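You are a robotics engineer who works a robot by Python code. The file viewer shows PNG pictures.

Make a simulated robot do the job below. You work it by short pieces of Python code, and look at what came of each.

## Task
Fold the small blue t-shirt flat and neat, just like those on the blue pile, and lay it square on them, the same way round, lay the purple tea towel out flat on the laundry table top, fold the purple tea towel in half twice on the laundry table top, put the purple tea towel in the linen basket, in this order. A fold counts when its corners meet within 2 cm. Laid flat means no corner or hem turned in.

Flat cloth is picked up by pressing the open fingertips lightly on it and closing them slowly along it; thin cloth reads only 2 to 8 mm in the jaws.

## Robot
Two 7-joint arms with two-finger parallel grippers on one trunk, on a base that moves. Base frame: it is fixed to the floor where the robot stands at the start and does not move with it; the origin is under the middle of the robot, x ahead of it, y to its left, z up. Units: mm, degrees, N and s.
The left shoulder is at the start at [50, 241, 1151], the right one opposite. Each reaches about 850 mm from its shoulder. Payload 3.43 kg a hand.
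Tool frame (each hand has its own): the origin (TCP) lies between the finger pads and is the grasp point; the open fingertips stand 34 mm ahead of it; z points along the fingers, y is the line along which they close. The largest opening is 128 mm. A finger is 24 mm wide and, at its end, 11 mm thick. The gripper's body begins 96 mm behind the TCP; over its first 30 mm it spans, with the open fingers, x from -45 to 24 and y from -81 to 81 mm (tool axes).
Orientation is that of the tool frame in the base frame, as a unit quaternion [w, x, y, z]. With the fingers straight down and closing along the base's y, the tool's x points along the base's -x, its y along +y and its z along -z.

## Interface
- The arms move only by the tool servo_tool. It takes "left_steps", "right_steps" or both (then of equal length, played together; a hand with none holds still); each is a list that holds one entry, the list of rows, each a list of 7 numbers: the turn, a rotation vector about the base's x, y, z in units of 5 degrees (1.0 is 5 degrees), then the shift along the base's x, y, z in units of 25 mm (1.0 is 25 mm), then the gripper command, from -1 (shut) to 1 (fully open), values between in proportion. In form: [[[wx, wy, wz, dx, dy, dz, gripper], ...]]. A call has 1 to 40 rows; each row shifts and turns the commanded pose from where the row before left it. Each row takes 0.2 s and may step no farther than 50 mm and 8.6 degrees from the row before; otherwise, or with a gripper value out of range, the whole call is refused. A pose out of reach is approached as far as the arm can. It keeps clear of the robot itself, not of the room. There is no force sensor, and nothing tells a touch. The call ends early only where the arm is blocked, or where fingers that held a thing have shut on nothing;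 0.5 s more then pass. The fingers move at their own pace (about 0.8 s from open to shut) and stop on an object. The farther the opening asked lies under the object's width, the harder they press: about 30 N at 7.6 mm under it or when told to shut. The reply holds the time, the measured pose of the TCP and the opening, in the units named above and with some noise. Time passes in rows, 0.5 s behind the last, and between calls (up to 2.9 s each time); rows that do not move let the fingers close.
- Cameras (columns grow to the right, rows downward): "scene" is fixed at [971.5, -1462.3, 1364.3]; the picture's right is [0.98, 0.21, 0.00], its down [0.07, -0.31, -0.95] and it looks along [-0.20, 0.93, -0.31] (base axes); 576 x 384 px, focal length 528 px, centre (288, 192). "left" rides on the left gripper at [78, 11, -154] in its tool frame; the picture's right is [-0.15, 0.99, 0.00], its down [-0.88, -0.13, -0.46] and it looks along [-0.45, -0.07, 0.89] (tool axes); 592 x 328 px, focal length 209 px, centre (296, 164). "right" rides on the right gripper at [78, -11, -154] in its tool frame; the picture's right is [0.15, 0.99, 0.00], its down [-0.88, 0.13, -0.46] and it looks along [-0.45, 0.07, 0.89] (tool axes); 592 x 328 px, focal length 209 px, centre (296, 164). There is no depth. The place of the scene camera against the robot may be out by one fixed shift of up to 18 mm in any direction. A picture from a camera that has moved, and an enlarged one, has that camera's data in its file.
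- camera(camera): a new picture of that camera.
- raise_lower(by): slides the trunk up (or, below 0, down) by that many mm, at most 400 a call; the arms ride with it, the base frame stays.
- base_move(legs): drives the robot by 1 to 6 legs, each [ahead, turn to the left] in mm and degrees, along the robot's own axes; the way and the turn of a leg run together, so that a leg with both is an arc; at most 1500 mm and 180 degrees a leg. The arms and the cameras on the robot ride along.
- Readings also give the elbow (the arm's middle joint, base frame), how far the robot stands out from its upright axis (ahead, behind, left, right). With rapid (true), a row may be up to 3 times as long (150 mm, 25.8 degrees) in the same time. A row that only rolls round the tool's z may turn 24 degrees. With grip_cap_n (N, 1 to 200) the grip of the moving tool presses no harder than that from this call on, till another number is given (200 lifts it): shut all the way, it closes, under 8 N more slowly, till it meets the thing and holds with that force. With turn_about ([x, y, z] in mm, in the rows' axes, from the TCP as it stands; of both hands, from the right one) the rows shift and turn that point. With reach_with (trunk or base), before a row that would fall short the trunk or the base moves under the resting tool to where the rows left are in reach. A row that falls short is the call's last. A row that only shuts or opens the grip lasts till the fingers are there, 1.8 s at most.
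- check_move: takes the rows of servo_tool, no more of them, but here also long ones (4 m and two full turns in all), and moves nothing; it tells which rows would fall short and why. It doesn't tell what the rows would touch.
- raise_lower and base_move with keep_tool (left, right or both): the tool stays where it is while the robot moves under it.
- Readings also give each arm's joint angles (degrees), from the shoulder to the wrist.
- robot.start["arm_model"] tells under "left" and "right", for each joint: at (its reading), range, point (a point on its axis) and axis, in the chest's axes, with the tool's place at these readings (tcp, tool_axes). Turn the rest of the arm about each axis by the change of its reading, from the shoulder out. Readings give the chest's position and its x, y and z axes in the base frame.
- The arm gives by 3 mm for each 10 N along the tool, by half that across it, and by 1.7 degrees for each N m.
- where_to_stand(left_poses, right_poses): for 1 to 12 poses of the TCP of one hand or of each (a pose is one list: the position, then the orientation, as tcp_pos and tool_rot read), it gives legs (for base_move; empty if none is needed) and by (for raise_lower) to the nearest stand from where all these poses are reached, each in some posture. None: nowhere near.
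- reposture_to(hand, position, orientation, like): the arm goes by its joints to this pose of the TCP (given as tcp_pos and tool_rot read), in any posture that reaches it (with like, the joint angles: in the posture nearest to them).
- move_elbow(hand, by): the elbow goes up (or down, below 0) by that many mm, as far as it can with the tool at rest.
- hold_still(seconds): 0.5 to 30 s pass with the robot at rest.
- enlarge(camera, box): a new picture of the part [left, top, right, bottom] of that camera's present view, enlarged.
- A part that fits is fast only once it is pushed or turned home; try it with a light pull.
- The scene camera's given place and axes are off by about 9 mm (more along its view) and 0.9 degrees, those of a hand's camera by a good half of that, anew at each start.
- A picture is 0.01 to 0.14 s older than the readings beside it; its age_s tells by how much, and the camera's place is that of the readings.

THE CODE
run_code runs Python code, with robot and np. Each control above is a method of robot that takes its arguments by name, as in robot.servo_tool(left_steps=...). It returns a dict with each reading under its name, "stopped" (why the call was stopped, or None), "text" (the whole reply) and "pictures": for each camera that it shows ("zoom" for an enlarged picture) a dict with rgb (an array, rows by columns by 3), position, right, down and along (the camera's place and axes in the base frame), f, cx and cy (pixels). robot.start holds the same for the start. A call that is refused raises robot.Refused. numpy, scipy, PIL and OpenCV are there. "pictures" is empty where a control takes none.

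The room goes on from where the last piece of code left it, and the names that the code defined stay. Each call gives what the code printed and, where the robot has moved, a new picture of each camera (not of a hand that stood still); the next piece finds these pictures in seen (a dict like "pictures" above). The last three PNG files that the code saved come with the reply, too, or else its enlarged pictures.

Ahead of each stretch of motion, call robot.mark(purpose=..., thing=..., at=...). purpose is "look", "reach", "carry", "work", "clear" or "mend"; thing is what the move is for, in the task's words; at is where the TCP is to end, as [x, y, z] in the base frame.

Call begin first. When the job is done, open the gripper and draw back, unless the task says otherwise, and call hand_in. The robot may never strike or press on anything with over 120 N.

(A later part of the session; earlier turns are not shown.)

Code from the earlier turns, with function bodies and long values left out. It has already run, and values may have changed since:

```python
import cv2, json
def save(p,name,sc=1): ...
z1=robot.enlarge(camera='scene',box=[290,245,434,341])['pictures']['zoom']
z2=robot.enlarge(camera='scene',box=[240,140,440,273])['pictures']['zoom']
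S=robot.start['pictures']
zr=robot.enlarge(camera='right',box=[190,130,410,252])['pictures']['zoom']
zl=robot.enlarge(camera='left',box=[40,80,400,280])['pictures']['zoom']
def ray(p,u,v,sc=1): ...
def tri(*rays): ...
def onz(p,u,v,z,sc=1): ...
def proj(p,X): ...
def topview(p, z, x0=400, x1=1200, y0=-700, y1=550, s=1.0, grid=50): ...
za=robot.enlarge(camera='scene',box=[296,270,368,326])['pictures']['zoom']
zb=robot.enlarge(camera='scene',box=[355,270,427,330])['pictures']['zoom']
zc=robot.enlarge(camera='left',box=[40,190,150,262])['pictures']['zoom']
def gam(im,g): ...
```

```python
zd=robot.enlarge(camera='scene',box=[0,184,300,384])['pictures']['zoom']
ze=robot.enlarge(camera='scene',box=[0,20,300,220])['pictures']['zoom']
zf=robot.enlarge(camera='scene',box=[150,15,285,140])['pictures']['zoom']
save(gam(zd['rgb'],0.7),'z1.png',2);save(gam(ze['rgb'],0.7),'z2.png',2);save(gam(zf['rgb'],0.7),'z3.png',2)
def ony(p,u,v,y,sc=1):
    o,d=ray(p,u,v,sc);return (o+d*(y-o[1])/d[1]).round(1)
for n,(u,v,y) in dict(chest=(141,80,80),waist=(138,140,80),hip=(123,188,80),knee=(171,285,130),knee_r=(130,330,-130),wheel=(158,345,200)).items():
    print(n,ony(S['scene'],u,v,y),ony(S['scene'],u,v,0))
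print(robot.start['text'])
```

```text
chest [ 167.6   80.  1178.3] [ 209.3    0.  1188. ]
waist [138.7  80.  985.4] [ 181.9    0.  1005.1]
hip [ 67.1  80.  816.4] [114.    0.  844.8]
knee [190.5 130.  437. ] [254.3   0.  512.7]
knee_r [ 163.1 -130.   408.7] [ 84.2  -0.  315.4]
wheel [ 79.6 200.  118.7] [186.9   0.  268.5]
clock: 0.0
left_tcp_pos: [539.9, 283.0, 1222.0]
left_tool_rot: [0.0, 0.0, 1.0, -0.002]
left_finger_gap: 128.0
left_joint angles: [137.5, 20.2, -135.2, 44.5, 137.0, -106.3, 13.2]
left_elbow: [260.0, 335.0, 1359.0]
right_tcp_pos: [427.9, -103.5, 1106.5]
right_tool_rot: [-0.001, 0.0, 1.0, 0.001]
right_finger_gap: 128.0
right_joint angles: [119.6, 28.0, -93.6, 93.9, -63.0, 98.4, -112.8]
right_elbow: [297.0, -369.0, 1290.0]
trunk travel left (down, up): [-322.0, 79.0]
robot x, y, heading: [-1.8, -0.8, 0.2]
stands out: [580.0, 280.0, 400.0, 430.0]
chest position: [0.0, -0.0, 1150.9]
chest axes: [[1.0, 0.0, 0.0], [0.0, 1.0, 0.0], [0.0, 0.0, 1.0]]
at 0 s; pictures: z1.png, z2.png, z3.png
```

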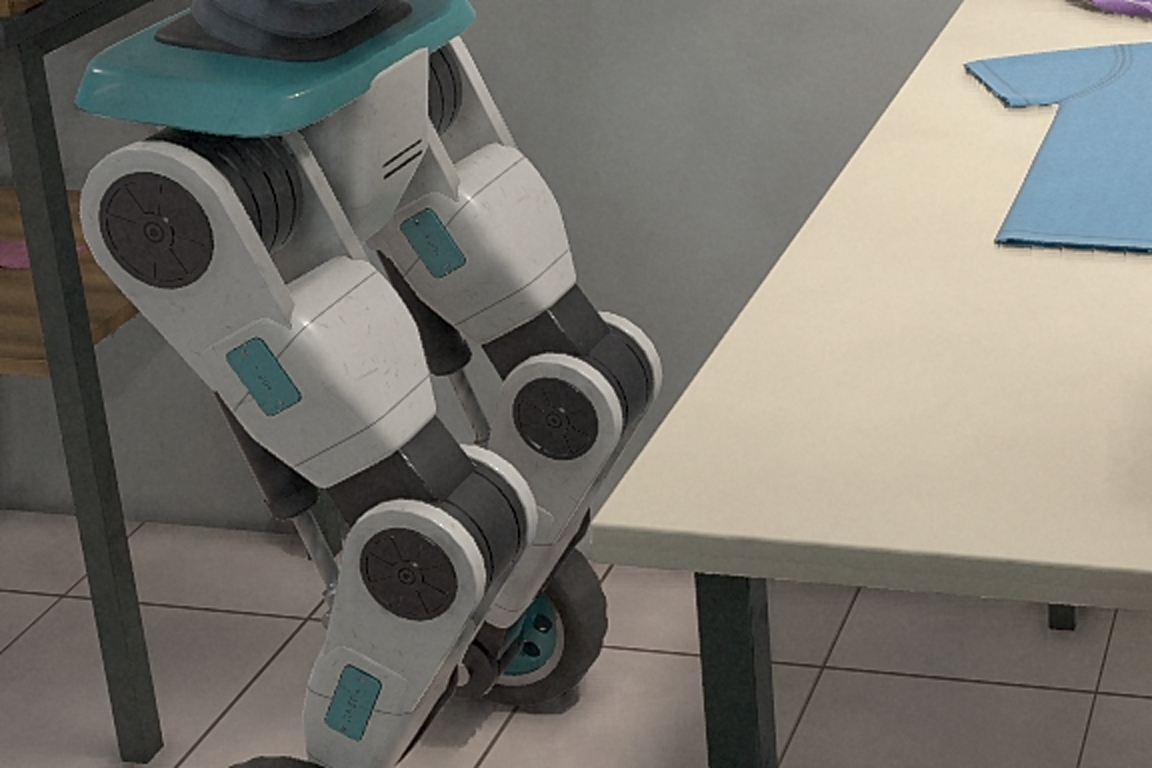

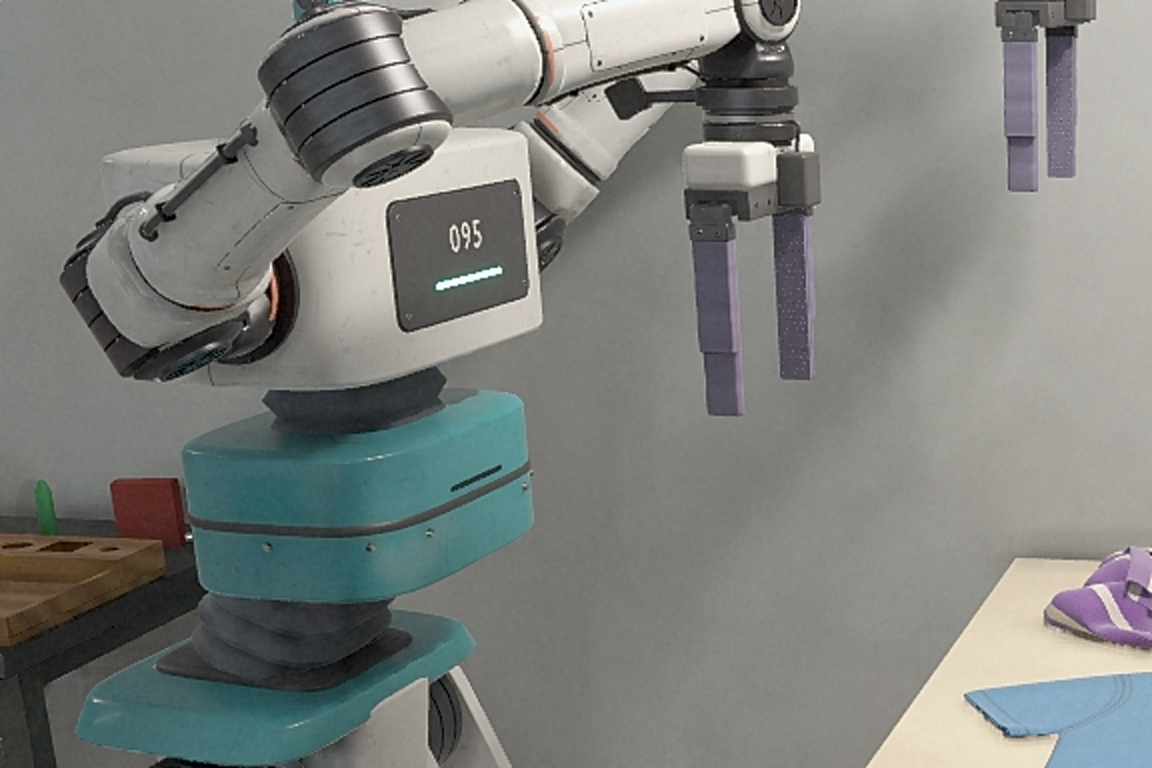

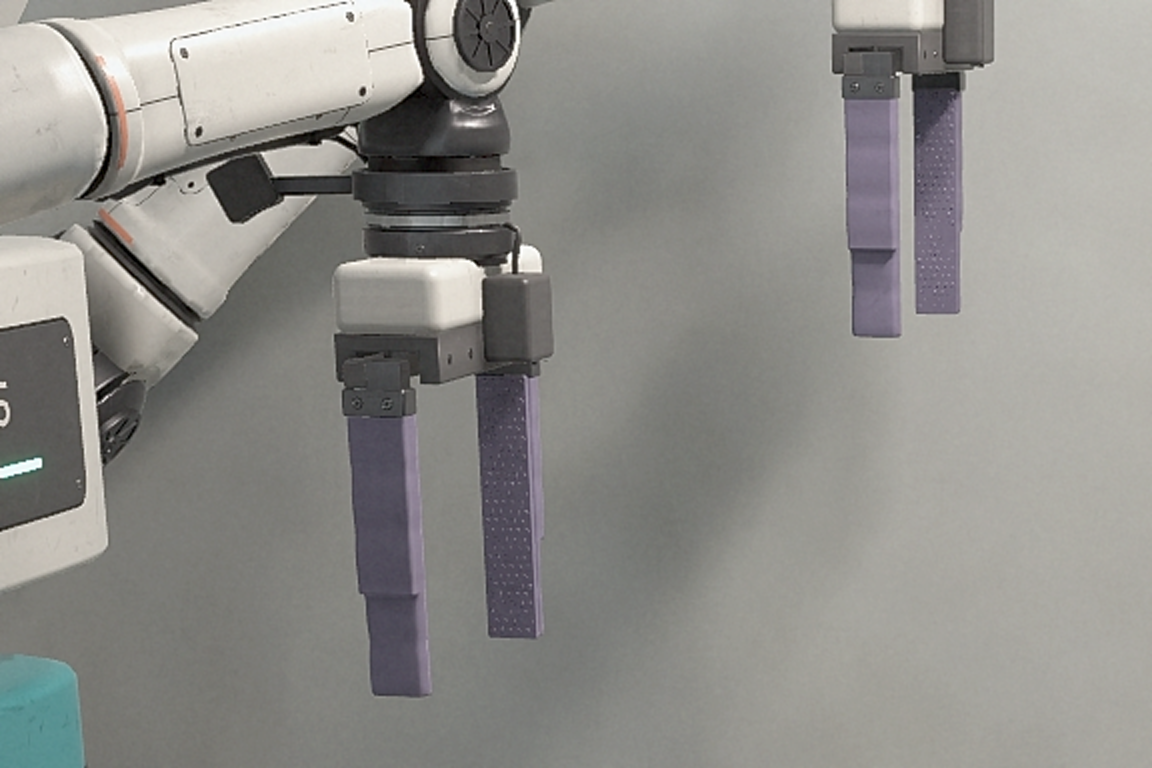

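```python
from scipy.optimize import least_squares
from scipy.spatial.transform import Rotation as Rot
zg=robot.enlarge(camera='scene',box=[10,150,190,270])['pictures']['zoom']
save(gam(zg['rgb'],0.7),'z1.png',2)
def sym(p,a,b,sc=2):
    def f(q):
        return np.r_[proj(p,[q[0],-q[1],q[2]])-np.array(a)/sc,proj(p,[q[0],q[1],q[2]])-np.array(b)/sc]
    r=least_squares(f,[100,100,800]);return r.x.round(),r.fun.round(1)
print('pelvis',sym(zd,(375,80),(428,48)))
print('plate',sym(zd,(290,135),(473,20)))
print('knee',sym(zd,(487,570),(660,365)))
print('thigh',sym(zd,(345,380),(572,250)))
AM=robot.start['arm_model']
def fk(hand,q):
    m=AM[hand];R=np.eye(3);t=np.zeros(3);pts=[]
    for i in range(7):
        p=np.array(m['point'][i]);a=np.array(m['axis'][i]);a=a/np.linalg.norm(a)
        pts.append(R@p+t)
        Ri=Rot.from_rotvec(a*np.radians(q[i]-m['at'][i])).as_matrix()
        t=R@(p-Ri@p)+t;R=R@Ri
    return R@np.array(m['tcp'])+t,R@np.array(m['tool_axes']).T,pts
for e in (2,10,20,30,45,60,90,120,144):
    q=list(AM['left']['at']);q[3]=e
    p,R,pts=fk('left',q);print(e,np.linalg.norm(pts[5]-pts[1]).round())
print(robot.check_move(right_steps=[[[0,0,0,0,-137/25,-260/25,1]]+[[0,0,0,1,0,0,1]]*12])['text'])
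```

```text
pelvis (array([ 44.,  42., 797.]), array([ 0.,  0., -0., -0.]))
plate (array([ 30., 145., 787.]), array([-0.4, -0.7,  0.5,  0.8]))
knee (array([177., 176., 433.]), array([-1.4, -1.2,  1.6,  1.5]))
thigh (array([ 78., 169., 573.]), array([  7.3,   8.5,  -8.7, -10.2]))
2 611.0
10 611.0
20 608.0
30 600.0
45 579.0
60 548.0
90 460.0
120 340.0
144 227.0
right hand would fall short: row 11, 12, 13 (row 11: joint 7 at its end (1 is at the shoulder); short by 21.0 mm and 0.0 degrees; no clear posture reaches the last pose from here; it does with the base 200.0 mm ahead and 0.0 to the left; it does with the tool turned by [0.0, -30.0, 0.0] degrees about the base axes; with reach_with the robot looks for a place from which the rows are in reach)
at 0 s; pictures: scene, z1.png
```

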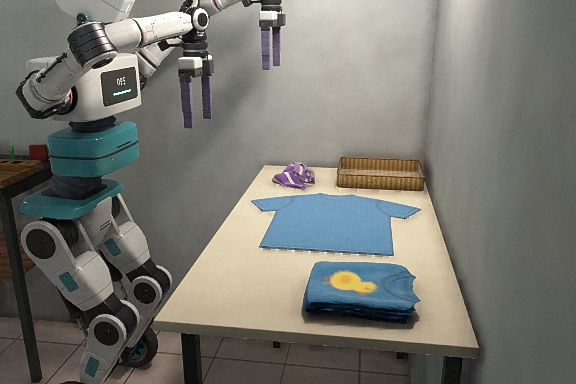

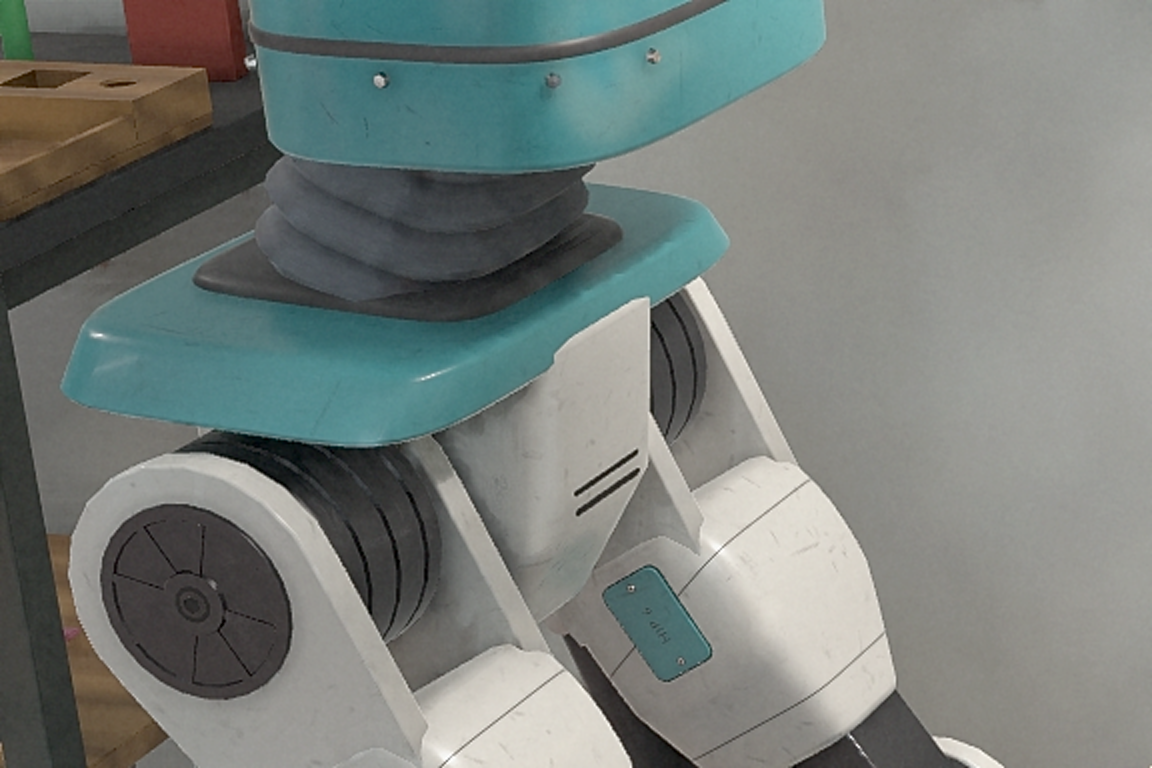

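```python
R0=np.diag([-1.,1.,-1.])
def Rz(a): return Rot.from_euler('z',a,degrees=True).as_matrix()
def Rax(ax,a):
    ax=np.array(ax,float);return Rot.from_rotvec(ax/np.linalg.norm(ax)*np.radians(a)).as_matrix()
def q2R(q): return Rot.from_quat([q[1],q[2],q[3],q[0]]).as_matrix()
def R2q(R):
    q=Rot.from_matrix(R).as_quat();return [float(q[3]),float(q[0]),float(q[1]),float(q[2])]
ST={'last':robot.start}
def pose(h,r=None):
    r=r or ST['last'];return np.array(r[h+'_tcp_pos'],float),q2R(r[h+'_tool_rot'])
def show(r):
    ST['last']=r
    print('stopped:',r['stopped'],'clock',r.get('clock'),'base',r.get('robot x, y, heading'),'chest',r.get('chest position'))
    for h in('left','right'):
        if h+'_tcp_pos' in r:
            p,R=pose(h,r);print(h,p,'z',R[:,2].round(2),'y',R[:,1].round(2),'gap',r[h+'_finger_gap'],'q',np.round(r[h+'_joint angles']).astype(int).tolist(),'elb',r[h+'_elbow'])
robot.mark(purpose='reach',thing='small blue t-shirt',at=[640,-270,900])
r=robot.base_move(legs=[[130,-26],[130,18]])
show(r);print(r['text'])
```

```text
stopped: None clock 3.0 base [250.2, -69.2, -8.1] chest [251.6, -67.2, 1150.9]
left [ 826.5  136.2 1221.4] z [-0. -0. -1.] y [ 0.14  0.99 -0.  ] gap 128.0 q [137, 20, -135, 44, 137, -106, 13] elb [557.0, 227.0, 1359.0]
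right [ 660.2 -230.2 1106.3] z [-0.  0. -1.] y [ 0.14  0.99 -0.  ] gap 128.0 q [120, 28, -94, 94, -63, 98, -113] elb [493.0, -475.0, 1289.0]
clock: 3.0
left_tcp_pos: [826.5, 136.2, 1221.4]
left_tool_rot: [0.0, 0.071, 0.998, -0.002]
left_finger_gap: 128.0
left_joint angles: [137.3, 20.2, -134.9, 44.5, 136.7, -106.4, 13.3]
left_elbow: [557.0, 227.0, 1359.0]
right_tcp_pos: [660.2, -230.2, 1106.3]
right_tool_rot: [-0.001, 0.071, 0.997, 0.0]
right_finger_gap: 128.0
right_joint angles: [119.5, 28.0, -93.5, 94.0, -63.1, 98.4, -112.8]
right_elbow: [493.0, -475.0, 1289.0]
trunk travel left (down, up): [-322.0, 79.0]
robot x, y, heading: [250.2, -69.2, -8.1]
stands out: [580.0, 280.0, 400.0, 430.0]
chest position: [251.6, -67.2, 1150.9]
chest axes: [[0.9899, -0.1419, -0.0004], [0.1419, 0.9899, -0.0002], [0.0004, 0.0002, 1.0]]
at 3 s; pictures: scene, right, left
```

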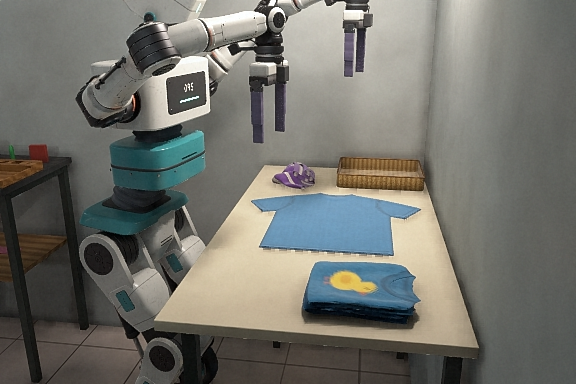

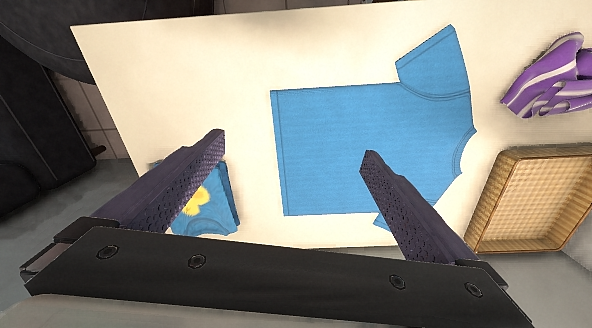

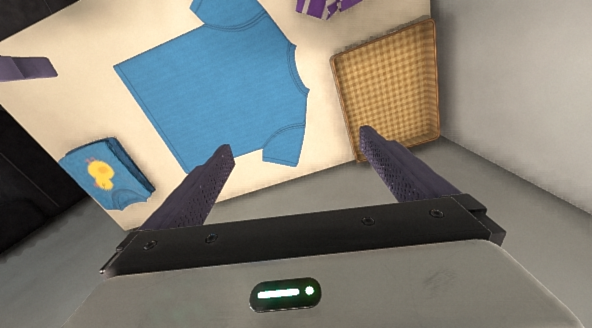

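```python
zr2=robot.enlarge(camera='right',box=[110,0,550,244])['pictures']['zoom']
zl3=robot.enlarge(camera='left',box=[40,0,440,222])['pictures']['zoom']
r_b=ST['last']
save(zr2,'z1.png',2);save(zl3,'z2.png',2)
print(seen['right']['position'],zr2['position'],zl3['position'])
```

```text
[ 581.2 -230.8 1258.9] [ 581.2 -230.8 1258.9] [ 751.   159.  1374.4]
at 3 s; pictures: z1.png, z2.png
```

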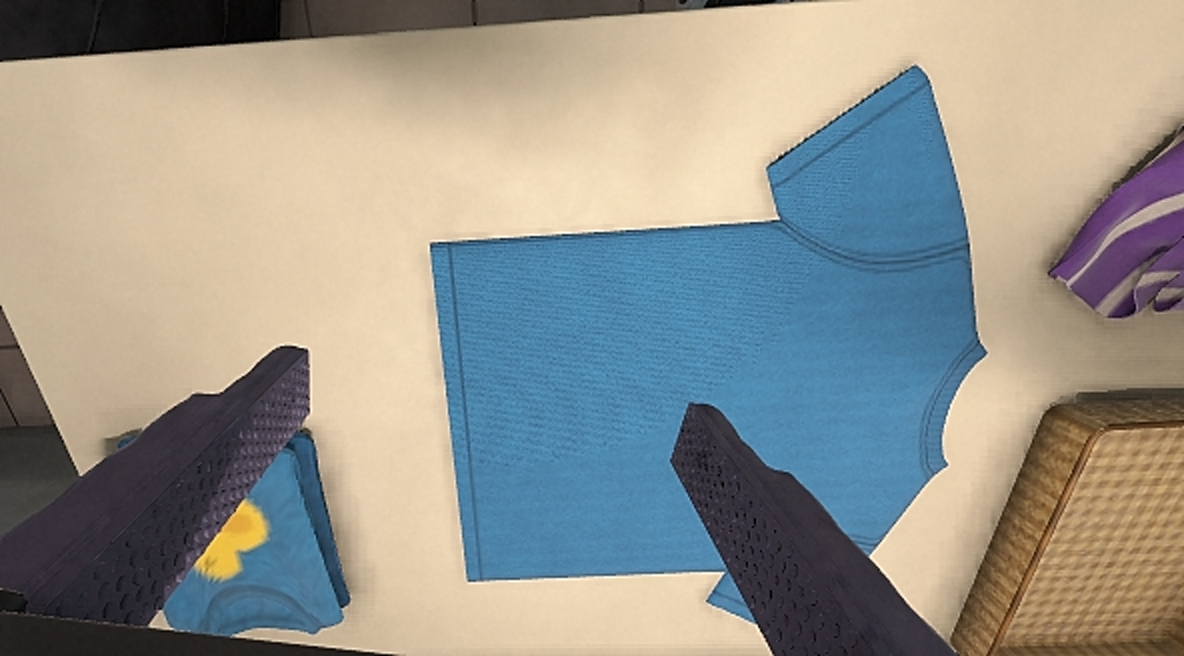

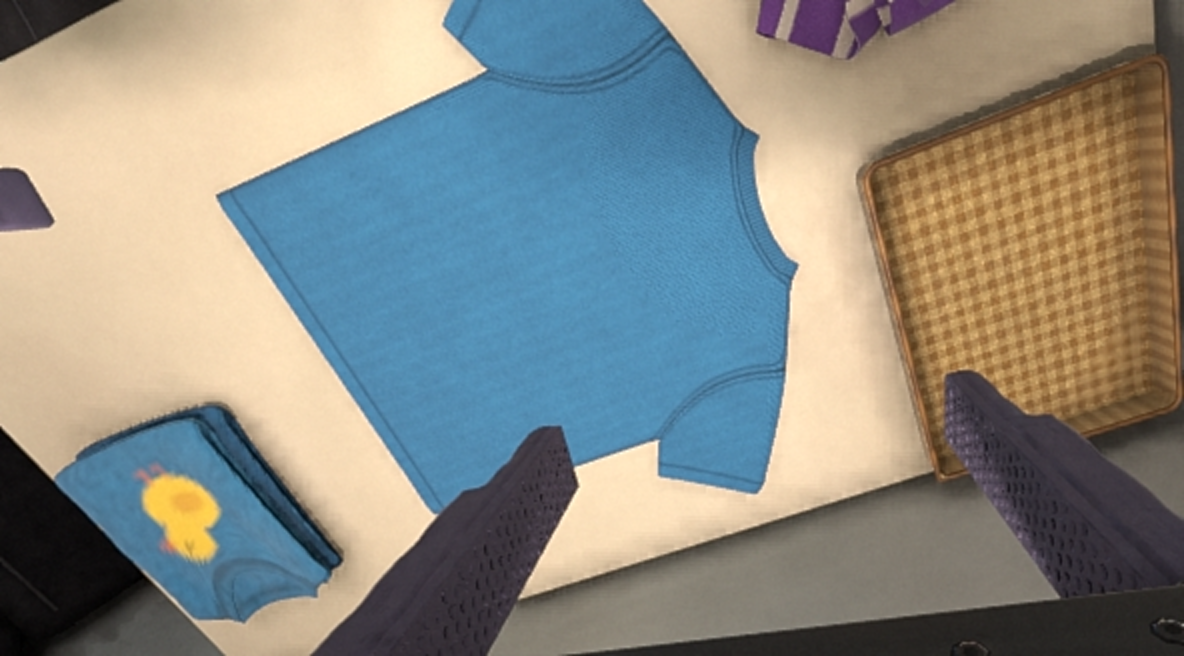

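```python
OBS=[] # (cam, pic, name or xyz, u, v) in picture px
def ob(cam,p,name,u,v,sc=2,w=1): OBS.append((cam,{k:p[k] for k in p if k!='rgb'},name,u/sc,v/sc,w))
for k,(a,b,c) in pts.items() if isinstance(pts,dict) else []: pass
P0={'hem_near':((109,618),(119,247),(242,240),(430,243),(217,196)),
'armpit_near':((207,409),(679,285),(508,185),(778,220),(487,69)),
'cuff_lo':((129,413),(657,215),(474,150),(766,168),(443,22)),
'cuff_hi':((64,351),(880,119),(551,63),(919,66),None),
'collar_near':((464,305),(1010,499),(745,260),(987,352),(760,136)),
'collar_far':((648,314),(960,641),(771,353),(948,465),(799,265)),
'hem_far':((887,667),None,None,(468,581),None),
'armpit_far':((868,445),None,None,None,(659,439)),
'cuff_lo_far':((946,455),None,None,(706,601),(659,475)),
'cuff_hi_far':((1043,401),None,None,None,(759,494))}
for k,v in P0.items():
    for (cam,p),uv in zip((('scene',z2),('right',zr),('left',zl),('right',zr2),('left',zl3)),v):
        if uv: ob(cam,p,k,*uv)
ob('scene',z1,'wing',447,272);ob('left',zc,'wing',556,328);ob('left',zl3,'wing',186,502);ob('right',zr2,'wing',243,523,w=0.5)
ob('scene',z1,'tipR',1049,446);ob('left',zc,'tipR',665,602);ob('left',zl3,'tipR',244,623)
ob('scene',z1,'tipL',1006,256);ob('left',zl3,'tipL',318,597);ob('right',zr2,'tipL',318,633)
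ob('scene',z2,'tc1',141,146);ob('right',S['right'],'tc1',536,151,1);ob('left',S['left'],'tc1',365,47,1)
ob('scene',zd,'tc2',592,527);ob('right',S['right'],'tc2',43,110,1);ob('right',seen['right'],'tc2',70,26,1)
def tp(h,r,v): p,R=pose(h,r);return p+R@np.array(v,float)
s0=robot.start
ob('right',zr,tp('right',s0,(-12,-64,34)),187,129,w=.5);ob('right',zr,tp('right',s0,(12,64,34)),948,108,w=.5);ob('right',zr,tp('right',s0,(-12,64,34)),911,222,w=.5)
ob('right',zr2,tp('right',r_b,(12,-64,34)),308,350,w=.5)
ob('left',zl,tp('left',s0,(12,-64,34)),623,212,w=.5);ob('left',zl,tp('left',s0,(-12,-64,34)),642,275,w=.5);ob('left',zl,tp('left',s0,(12,64,34)),1050,155,w=.5);ob('left',zl,tp('left',s0,(-12,64,34)),1050,218,w=.5)
ob('scene',zf,tp('right',s0,(12,64,34)),489,636);ob('scene',zf,tp('right',s0,(-12,64,34)),538,637)
ob('scene',zf,tp('left',s0,(12,64,34)),917,313);ob('scene',zf,tp('left',s0,(-12,64,34)),959,313)
CAL={c:np.zeros(6) for c in('scene','left','right')}
def fix(cam,p,c=None):
    c=CAL[cam] if c is None else c
    M=np.stack([p['right'],p['down'],p['along']],1)
    U,_,Vt=np.linalg.svd(M);M=U@Vt
    q=dict(p);q['position']=np.array(p['position'])+M@c[3:]
    M2=M@Rot.from_rotvec(np.radians(c[:3])).as_matrix()
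    q['right'],q['down'],q['along']=M2.T
    return q
FLAT=list(P0)
def bundle():
    names=sorted({o[2] for o in OBS if isinstance(o[2],str)})
    X0=[tri(*[ray(o[1],o[3],o[4]) for o in OBS if isinstance(o[2],str) and o[2]==n])[0] for n in names]
    cams=('scene','left','right')
    def f(x,det=False):
        C=dict(zip(cams,x[:18].reshape(3,6)));X=dict(zip(names,x[19:].reshape(-1,3)));res=[]
        for cam,p,n,u,v,w in OBS:
            P=X[n] if isinstance(n,str) else n
            q=fix(cam,p,C[cam]);d=(P-q['position'])@q['along']
            sig=np.hypot(0.7,0.8*p['f']/d)
            e=(proj(q,P)-[u,v]);res+=list(e/sig*w)
            if det: print(cam,n if isinstance(n,str) else 'tip',(e*d/p['f']).round(1))
        res+=list(C['scene']/[.6,.6,.6,12,12,14])+list(C['left']/[.35,.35,.35,3,3,4])+list(C['right']/[.35,.35,.35,3,3,4])
        res+=[(X[n][2]-x[18])/1.0 for n in FLAT]
        return np.array(res)
    r=least_squares(f,np.r_[np.zeros(18),814,np.ravel(X0)])
    f(r.x,True)
    for i,c in enumerate(cams): CAL[c]=r.x[6*i:6*i+6]
    cov=np.linalg.inv(r.jac.T@r.jac)
    print({c:v.round(2) for c,v in CAL.items()},'z',r.x[18],np.sqrt(cov[18,18]))
    return dict(zip(names,r.x[19:].reshape(-1,3).round(1)))
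X=bundle()
for k,v in X.items():print(k,v)
```

```text
scene hem_near [0.4 0.4]
right hem_near [0.3 0. ]
left hem_near [-0.2  0.2]
right hem_near [-0.   0.6]
left hem_near [-0.7 -1.2]
scene armpit_near [0.2 0.2]
right armpit_near [0.2 0.3]
left armpit_near [-0.2 -0.1]
right armpit_near [ 0.4 -0.3]
left armpit_near [-0.6  0.1]
scene cuff_lo [1.3 0.7]
right cuff_lo [-0.1  0.3]
left cuff_lo [-0.5 -1.1]
right cuff_lo [ 0.1 -1.4]
left cuff_lo [0.2 0.2]
scene cuff_hi [0.3 0.1]
right cuff_hi [0.6 0.7]
left cuff_hi [-0.9 -0.5]
right cuff_hi [-0.4 -0.5]
scene collar_near [-1.  -0.3]
right collar_near [-0.5 -0.4]
left collar_near [0.8 1. ]
right collar_near [-0.1  1.2]
left collar_near [ 0.5 -0.4]
scene collar_far [ 0.5 -0.3]
right collar_far [-0.4 -0.3]
left collar_far [1.  0.8]
right collar_far [-0.3 -0.3]
left collar_far [-0.2 -1.1]
scene hem_far [-0.1  0. ]
right hem_far [0.1 0.2]
scene armpit_far [-0.3 -0.5]
left armpit_far [-0.1  1.1]
scene cuff_lo_far [-0.4  0.9]
right cuff_lo_far [ 0.7 -0.4]
left cuff_lo_far [0.4 1.2]
scene cuff_hi_far [-0.  -0.2]
left cuff_hi_far [-0.1  0.1]
scene wing [-0.  -0.2]
left wing [0.5 0.2]
left wing [ 0.4 -0.8]
right wing [-7.2 -0.8]
scene tipR [-0.2  0.1]
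left tipR [0.2 0.4]
left tipR [-0.5 -0.4]
scene tipL [ 0.1 -0.1]
left tipL [ 0.5 -0.9]
right tipL [-0.8  0.2]
scene tc1 [-0.1  0.1]
right tc1 [ 0.3 -0.3]
left tc1 [-0.1  0.6]
scene tc2 [-0.6 -0.1]
right tc2 [-0.4  0.4]
right tc2 [0.7 0.5]
right tip [ 2.1 -0.3]
right tip [-0.5 -0.8]
right tip [-0.8  0.2]
right tip [ 2.2 -0.6]
left tip [-0.5 -1.1]
left tip [0.1 1.1]
left tip [-0.6 -0.9]
left tip [-0.7  2.8]
scene tip [ 0.1 -0.5]
scene tip [0.1 0. ]
scene tip [-0.2 -0.3]
scene tip [-0.3  0.1]
{'scene': array([-0.22,  0.13,  0.03, -4.27,  7.94, 13.58]), 'left': array([ 0.2 ,  0.82, -0.43, -0.56,  3.63, -6.44]), 'right': array([-0.01, -0.44, -0.21,  2.3 , -2.36,  6.33])} z 801.4420011390858 1.1193414424761963
armpit_far [958.1  -2.9 800.9]
armpit_near [623.9 -25.  801.2]
collar_far [831.9 175.6 801.6]
collar_near [726.6 170.  801.3]
cuff_hi [527.2  46.3 801.1]
cuff_hi_far [1045.6   78.1  801.3]
cuff_lo [588.  -42.4 802. ]
cuff_lo_far [996.2 -16.  802.1]
hem_far [ 973.5 -265.2  801.4]
hem_near [ 642.1 -286.6  801.5]
tc1 [461.4 466.7 798. ]
tc2 [ 531.3 -648.7  798.1]
tipL [1020.4 -419.8  828.6]
tipR [1028.7 -520.7  829.9]
wing [ 878.1 -471.7  835.1]
at 3 s; pictures: none, as the robot has not moved
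```

```python
CMD={h:[*pose(h),128.] for h in('left','right')}
def sync():
    for h in CMD:
        p,R=pose(h);CMD[h][0]=p;CMD[h][1]=R
def slerp(Ra,Rb,t): return Rot.from_rotvec(Rot.from_matrix(Rb@Ra.T).as_rotvec()*t).as_matrix()@Ra
def ease(t): return 0.5*t+0.5*(3*t*t-2*t**3)
def seg(a,b,n,e=ease):
    return [(a[0]+(np.array(b[0])-a[0])*e(i/n),slerp(a[1],b[1],e(i/n)),a[2]+(b[2]-a[2])*e(i/n)) for i in range(1,n+1)]
lin=lambda t:t
def spline(keys,ns):
    # keys: poses (p,R,gap), ns: rows per stretch; smooth, no overshoot
    from scipy.interpolate import PchipInterpolator as PI
    T=np.r_[0,np.cumsum(ns)];tt=np.arange(1,T[-1]+1)
    P=PI(T,np.array([k[0] for k in keys],float))(tt);G=np.interp(tt,T,[k[2] for k in keys])
    out=[]
    for t,p,g in zip(tt,P,G):
        i=min(np.searchsorted(T,t,'left')-1,len(ns)-1)
        out.append((p,slerp(keys[i][1],keys[i+1][1],(t-T[i])/ns[i]),g))
    return out
def rows(h,path):
    p,R,_=CMD[h];out=[]
    for P,Q,g in path:
        w=np.degrees(Rot.from_matrix(Q@R.T).as_rotvec())/5
        out.append([*map(float,w),*map(float,(np.array(P)-p)/25),float(np.clip(g/64-1,-1,1))]);p,R=np.array(P,float),Q
    return out
def args(L,Rr):
    kw={}
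    if L: kw['left_steps']=[rows('left',L)]
    if Rr: kw['right_steps']=[rows('right',Rr)]
    return kw
def chk(L=None,Rr=None):
    kw=args(L,Rr)
    for k,v in kw.items():
        a=np.array(v[0]);print(k,len(a),'max step',(np.linalg.norm(a[:,3:6],axis=1).max()*25).round(1),'max turn',(np.linalg.norm(a[:,:3],axis=1).max()*5).round(1))
    t=robot.check_move(**kw)['text'];print(t);return t
def go(L=None,Rr=None,**k):
    r=robot.servo_tool(**args(L,Rr),**k)
    for h,P in(('left',L),('right',Rr)):
        if P: CMD[h]=[np.array(P[-1][0],float),P[-1][1],P[-1][2]]
    show(r)
    for h,P in(('left',L),('right',Rr)):
        if P:
            p,R=pose(h);print(' err',h,(p-CMD[h][0]).round(1),np.degrees(Rot.from_matrix(R@CMD[h][1].T).as_rotvec()).round(1))
    return r
TH=3.7;O=np.array([807.8,-275.9,0]);ea=Rz(TH)[:,0];eb=Rz(TH)[:,1];ez=np.array([0,0,1.])
def sh(a,b,z): return O+a*ea+b*eb+z*ez
def tosh(P): d=np.array(P)-O;return np.array([d@ea,d@eb,d[2]]).round(1)
def tip(P,R,g): return (np.array(P,float)-34*R[:,2],R,g)   # pose from the fingertips' middle
for k in FLAT: print(k,tosh(X[k]))
RA=Rz(TH-90)@R0
Lpre=tip(sh(-229,328,850),RA,34);Rpre=tip(sh(-144.5,18,850),RA,32)
L=seg(CMD['left'],Lpre,14);Rr=seg(CMD['right'],Rpre,14)
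print(Lpre[0],Rpre[0]);chk(L,Rr)
```

```text
hem_near [-166.     0.   801.5]
armpit_near [-167.3  262.2  801.2]
cuff_lo [-204.3  247.2  802. ]
cuff_hi [-259.2  339.6  801.1]
collar_near [-52.3 450.2 801.3]
collar_far [ 53.2 449.  801.6]
hem_far [166.   -0.  801.4]
armpit_far [167.6 262.7 800.9]
cuff_lo_far [204.8 247.2 802.1]
cuff_hi_far [260.1 337.9 801.3]
[558.11072631  36.6384242  884.        ] [ 662.43961161 -267.26243741  884.        ]
left_steps 14 max step 39.3 max turn 7.0
right_steps 14 max step 20.0 max turn 6.9
every row is in reach
at 3 s; pictures: scene
```

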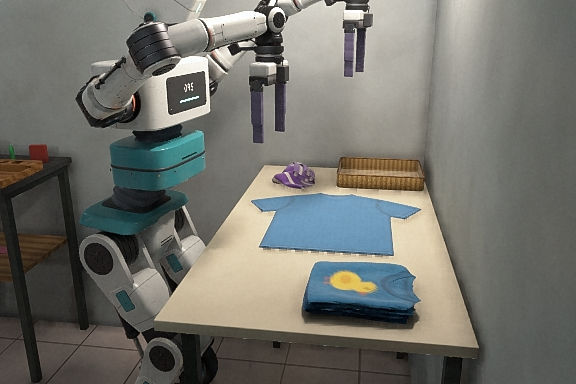

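```python
robot.mark(purpose='reach',thing='small blue t-shirt (near sleeve and hem corner)',at=[558,37,835])
r_c=go(L,Rr)
pl=robot.camera(camera='left')['pictures']['left'];pr=robot.camera(camera='right')['pictures']['right']
zs=robot.enlarge(camera='scene',box=[230,160,380,260])['pictures']['zoom']
save(pl,'z1.png',2);save(pr,'z2.png',2);save(zs,'z3.png',2)
```

```text
stopped: None clock 6.4 base [250.6, -69.3, -8.0] chest [251.7, -67.5, 1150.9]
left [557.3  36.4 883.7] z [-0.  0. -1.] y [1.   0.06 0.  ] gap 33.8 q [120, 35, -128, 138, 93, -59, 16] elb [591.0, 293.0, 1272.0]
right [ 662.8 -267.5  883.4] z [ 0. -0. -1.] y [ 1.    0.06 -0.  ] gap 32.0 q [106, 33, -115, 106, -82, 71, -34] elb [504.0, -504.0, 1214.0]
 err left [-0.8 -0.2 -0.3] [0.2 0.  0. ]
 err right [ 0.4 -0.2 -0.6] [-0.2 -0.   0. ]
at 6 s; pictures: scene, right, left, z1.png, z2.png, z3.png
```

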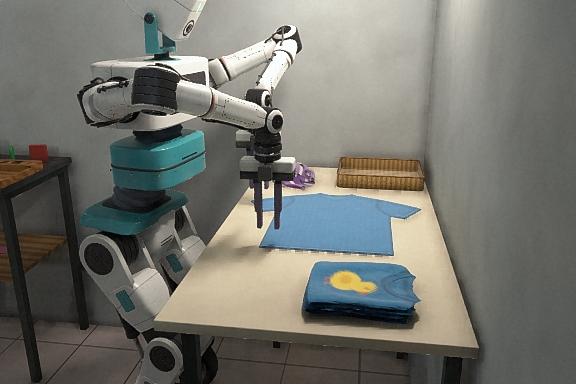

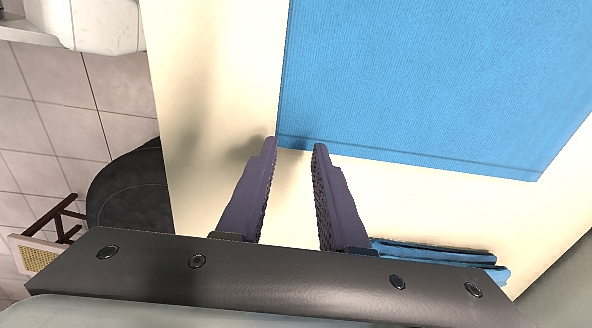

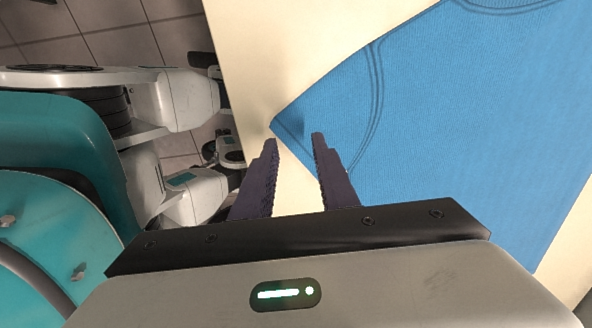

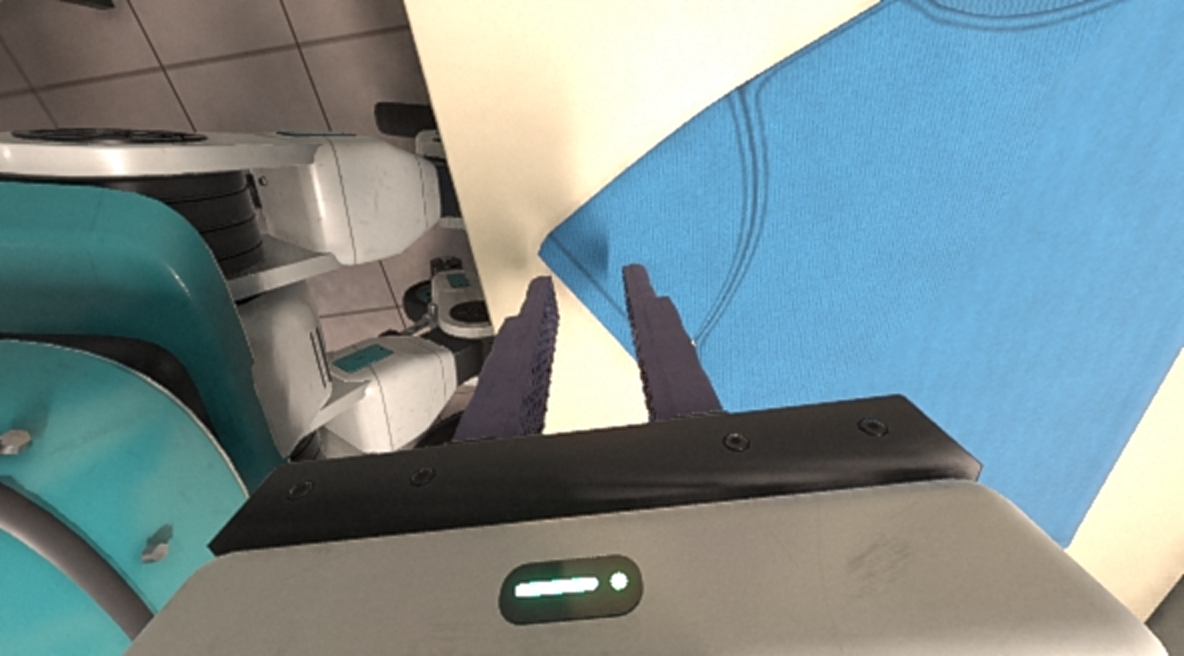

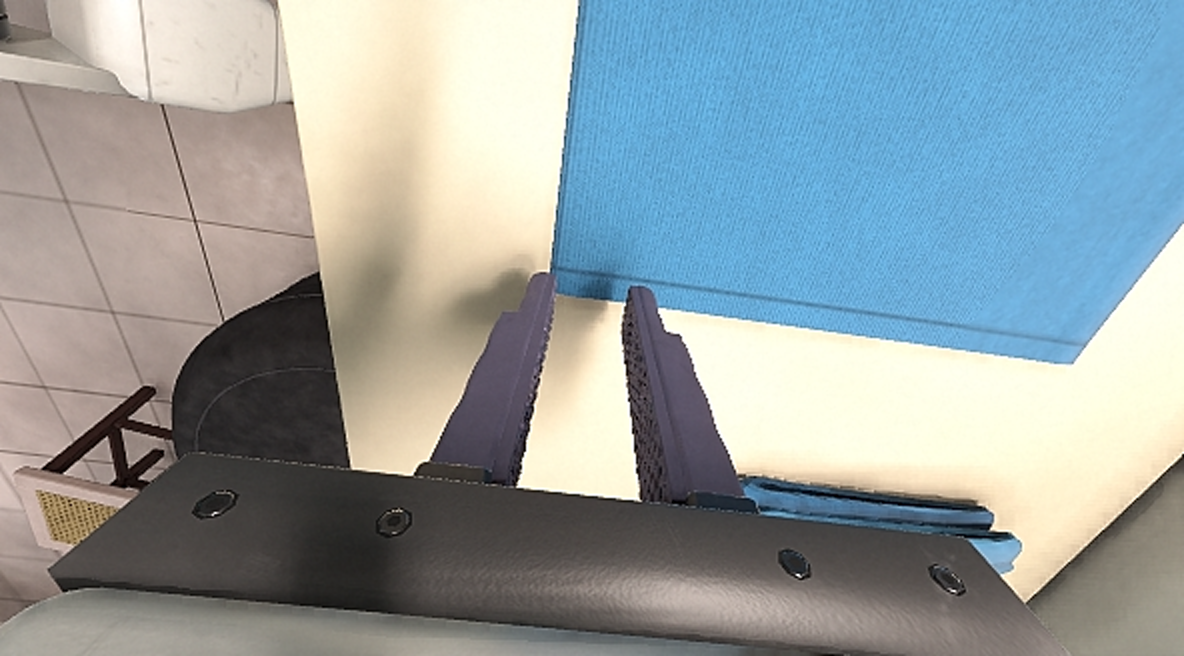

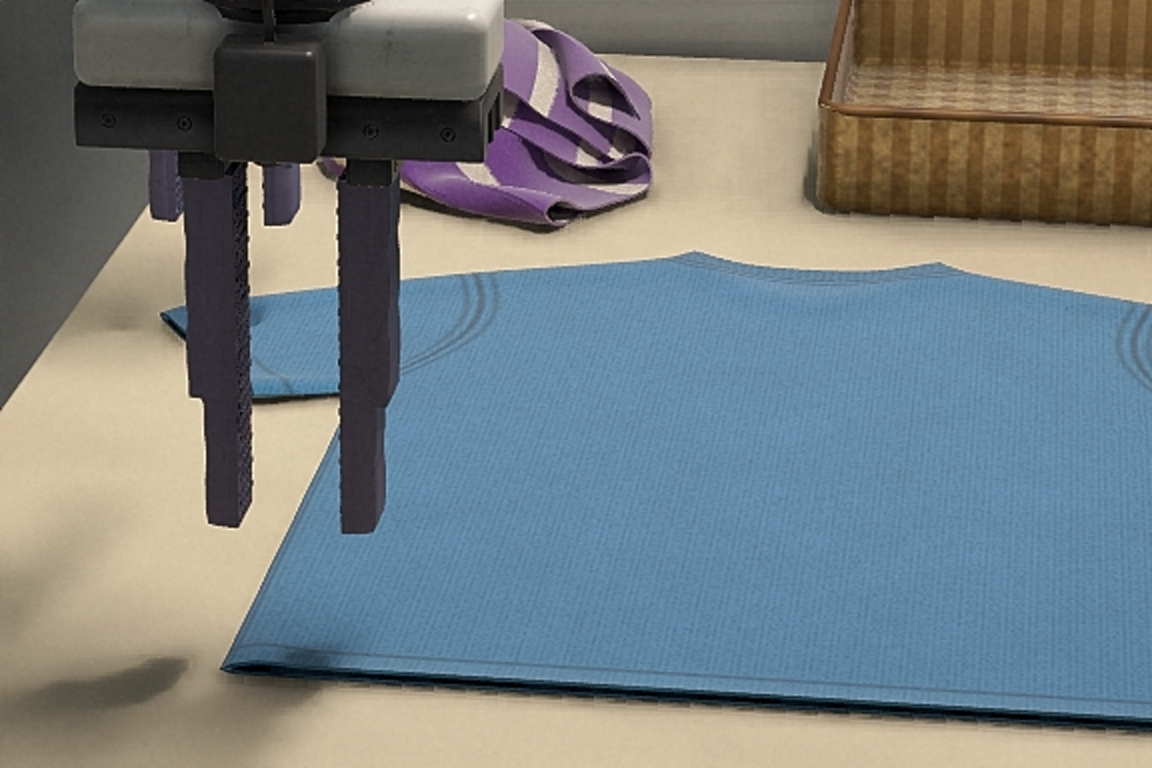

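```python
ob('left',pl,'cuff_hi',539,251);ob('left',pl,'hem_far',1068,547);ob('right',pr,'hem_far',1073,364)
ob('scene',zs,tp('right',r_c,(-12,-16,34)),239,527);ob('scene',zs,tp('right',r_c,(-12,16,34)),341,533)
ob('scene',zs,tp('left',r_c,(-12,17,34)),265,225)
ob('scene',zs,'hem_near',221,668);ob('scene',zs,'cuff_hi',161,314)
OBS=[o for o in OBS if not(o[0]=='right' and isinstance(o[2],str) and o[2]=='wing')]
import io,contextlib
b_=io.StringIO()
with contextlib.redirect_stdout(b_): X=bundle()
print('\n'.join(b_.getvalue().split('\n')[-24:]))
for k,v in X.items():print(k,v,tosh(v))
```

```text
right tc2 [-0.5  0.4]
right tc2 [0.8 0.6]
right tip [ 2.3 -0.1]
right tip [-0.2 -0.6]
right tip [-0.6  0.5]
right tip [ 2.4 -0.4]
left tip [ 0.4 -0.6]
left tip [1.  1.4]
left tip [-0.7 -0.3]
left tip [-0.8  3.2]
scene tip [ 0.2 -0.5]
scene tip [ 0.1 -0. ]
scene tip [-0.1 -0.1]
scene tip [-0.1  0.4]
left cuff_hi [-0.7 -0.9]
left hem_far [0.9 0.5]
right hem_far [ 0.2 -0.3]
scene tip [1.  0.2]
scene tip [-0.4  0.1]
scene tip [-1.  -0.5]
scene hem_near [0.4 0.4]
scene cuff_hi [ 0.5 -0.1]
{'scene': array([-0.15,  0.1 ,  0.05, -3.51,  9.69, 13.94]), 'left': array([ 0.12,  0.88, -0.38, -1.28,  2.98, -8.13]), 'right': array([-0.01, -0.4 , -0.22,  1.95, -2.6 ,  6.44])} z 801.4436851833598 0.7183586930851852

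armpit_far [957.9  -3.2 800.8] [167.4 262.4 800.8]
armpit_near [623.6 -25.1 801.3] [-167.6  262.2  801.3]
collar_far [831.7 175.7 801.6] [ 53.  449.1 801.6]
collar_near [726.3 170.  801.3] [-52.6 450.2 801.3]
cuff_hi [526.9  45.7 801.3] [-259.6  339.1  801.3]
cuff_hi_far [1045.4   77.9  801.3] [259.9 337.7 801.3]
cuff_lo [587.7 -42.5 802.1] [-204.6  247.1  802.1]
cuff_lo_far [996.1 -16.1 802. ] [204.7 247.1 802. ]
hem_far [ 973.  -265.9  801.1] [ 1.655e+02 -7.000e-01  8.011e+02]
hem_near [ 641.7 -286.6  801.7] [-166.4    0.   801.7]
tc1 [461.1 466.9 798.2] [-298.   763.6  798.2]
tc2 [ 531.4 -648.7  797.7] [-299.9 -354.2  797.7]
tipL [1020.3 -420.4  828.3] [ 202.7 -157.9  828.3]
tipR [1028.6 -522.1  830.1] [ 204.5 -259.9  830.1]
wing [ 878.1 -473.5  835.1] [  57.4 -201.7  835.1]
at 6 s; pictures: none, as the robot has not moved
```

```python
L=seg(CMD['left'],tip(sh(-229,328,799),RA,34),5);Rr=seg(CMD['right'],tip(sh(-144.5,18,799),RA,32),5)
r=go(L,Rr)
zs=robot.enlarge(camera='scene',box=[240,190,336,254])['pictures']['zoom']
pl=robot.enlarge(camera='left',box=[240,110,360,176])['pictures']['zoom'];pr=robot.enlarge(camera='right',box=[240,110,360,176])['pictures']['zoom']
save(pl,'z1.png',1.5);save(pr,'z2.png',1.5);save(zs,'z3.png',2)
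```

```text
stopped: None clock 7.8 base [250.6, -69.3, -8.0] chest [250.8, -67.4, 1151.0]
left [558.1  36.4 836.1] z [ 0.  0. -1.] y [1.   0.07 0.  ] gap 33.8 q [107, 36, -126, 135, 81, -62, 19] elb [609.0, 295.0, 1216.0]
right [ 663.1 -267.6  836. ] z [ 0.01 -0.01 -1.  ] y [1.   0.07 0.01] gap 31.9 q [100, 32, -118, 104, -87, 66, -32] elb [513.0, -499.0, 1191.0]
 err left [-0.  -0.2  3.1] [ 0.  -0.   0.1]
 err right [ 0.7 -0.3  3. ] [-0.3 -0.3  0. ]
at 8 s; pictures: scene, right, left, z1.png, z2.png, z3.png
```

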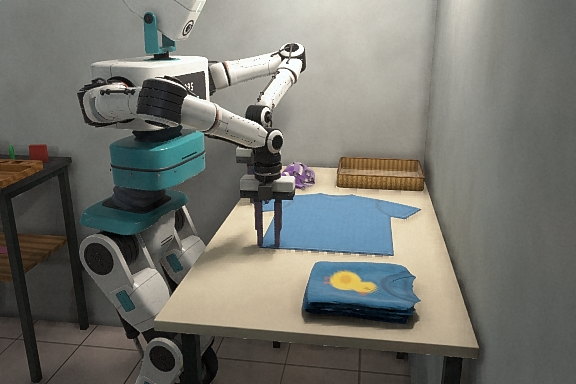

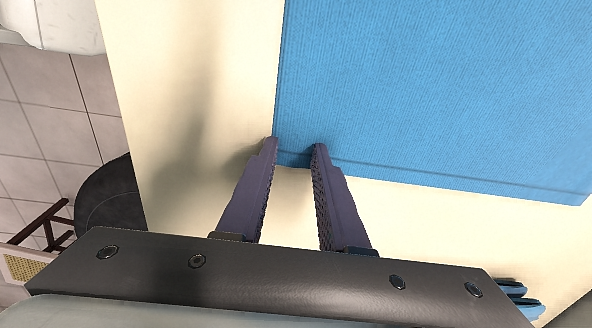

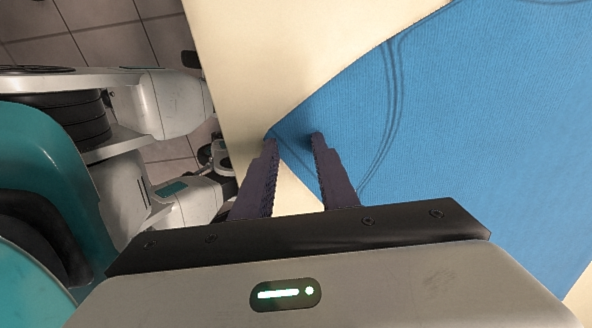

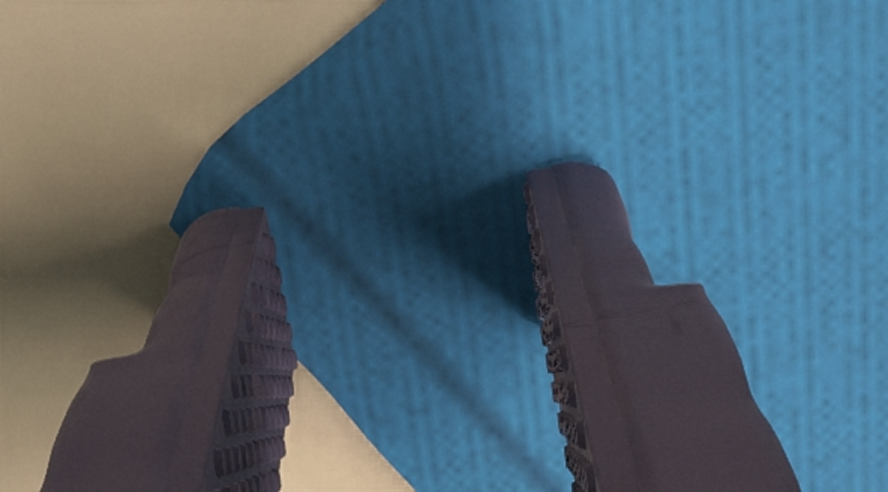

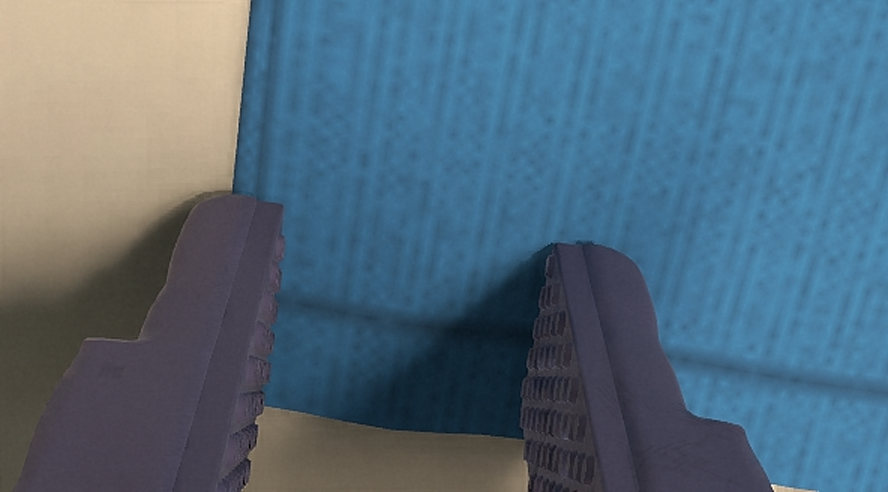

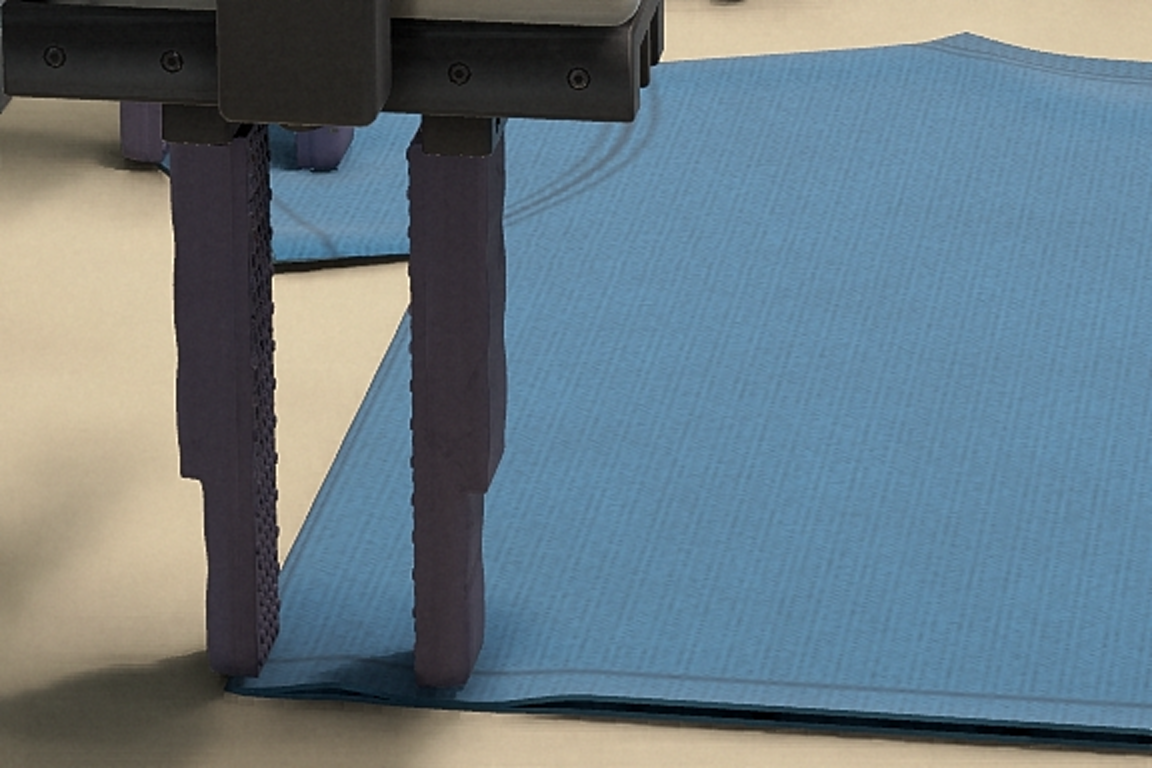

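```python
robot.mark(purpose='work',thing='small blue t-shirt (fold the near side in)',at=sh(20,328,850).round().tolist())
L=seg(CMD['left'],tip(sh(-229+13,328,800),RA,0),7,lin);Rr=seg(CMD['right'],tip(sh(-144.5+13,18,800),RA,0),7,lin)
L+=[L[-1]];Rr+=[Rr[-1]]
r=go(L,Rr)
def look(sbox=[240,190,336,254],hb=[226,100,376,183]):
    global zs,pl,pr
    zs=robot.enlarge(camera='scene',box=sbox)['pictures']['zoom']
    pl=robot.enlarge(camera='left',box=hb)['pictures']['zoom'];pr=robot.enlarge(camera='right',box=hb)['pictures']['zoom']
    save(pl,'z1.png',1.5);save(pr,'z2.png',1.5);save(zs,'z3.png',2)
look()
```

```text
stopped: None clock 9.5 base [250.6, -69.3, -8.0] chest [250.8, -67.4, 1150.6]
left [570.3  36.8 836.3] z [-0.  0. -1.] y [1.   0.06 0.  ] gap 3.1 q [107, 36, -126, 133, 83, -62, 16] elb [608.0, 298.0, 1216.0]
right [ 675.1 -266.4  836.2] z [ 0.01 -0.01 -1.  ] y [1.   0.07 0.01] gap 4.9 q [100, 31, -117, 101, -86, 67, -34] elb [517.0, -494.0, 1189.0]
 err left [-0.8 -0.7  2.3] [ 0.2  0.  -0.1]
 err right [-0.3  0.   2.2] [-0.3 -0.3  0. ]
at 10 s; pictures: scene, right, left, z1.png, z2.png, z3.png
```

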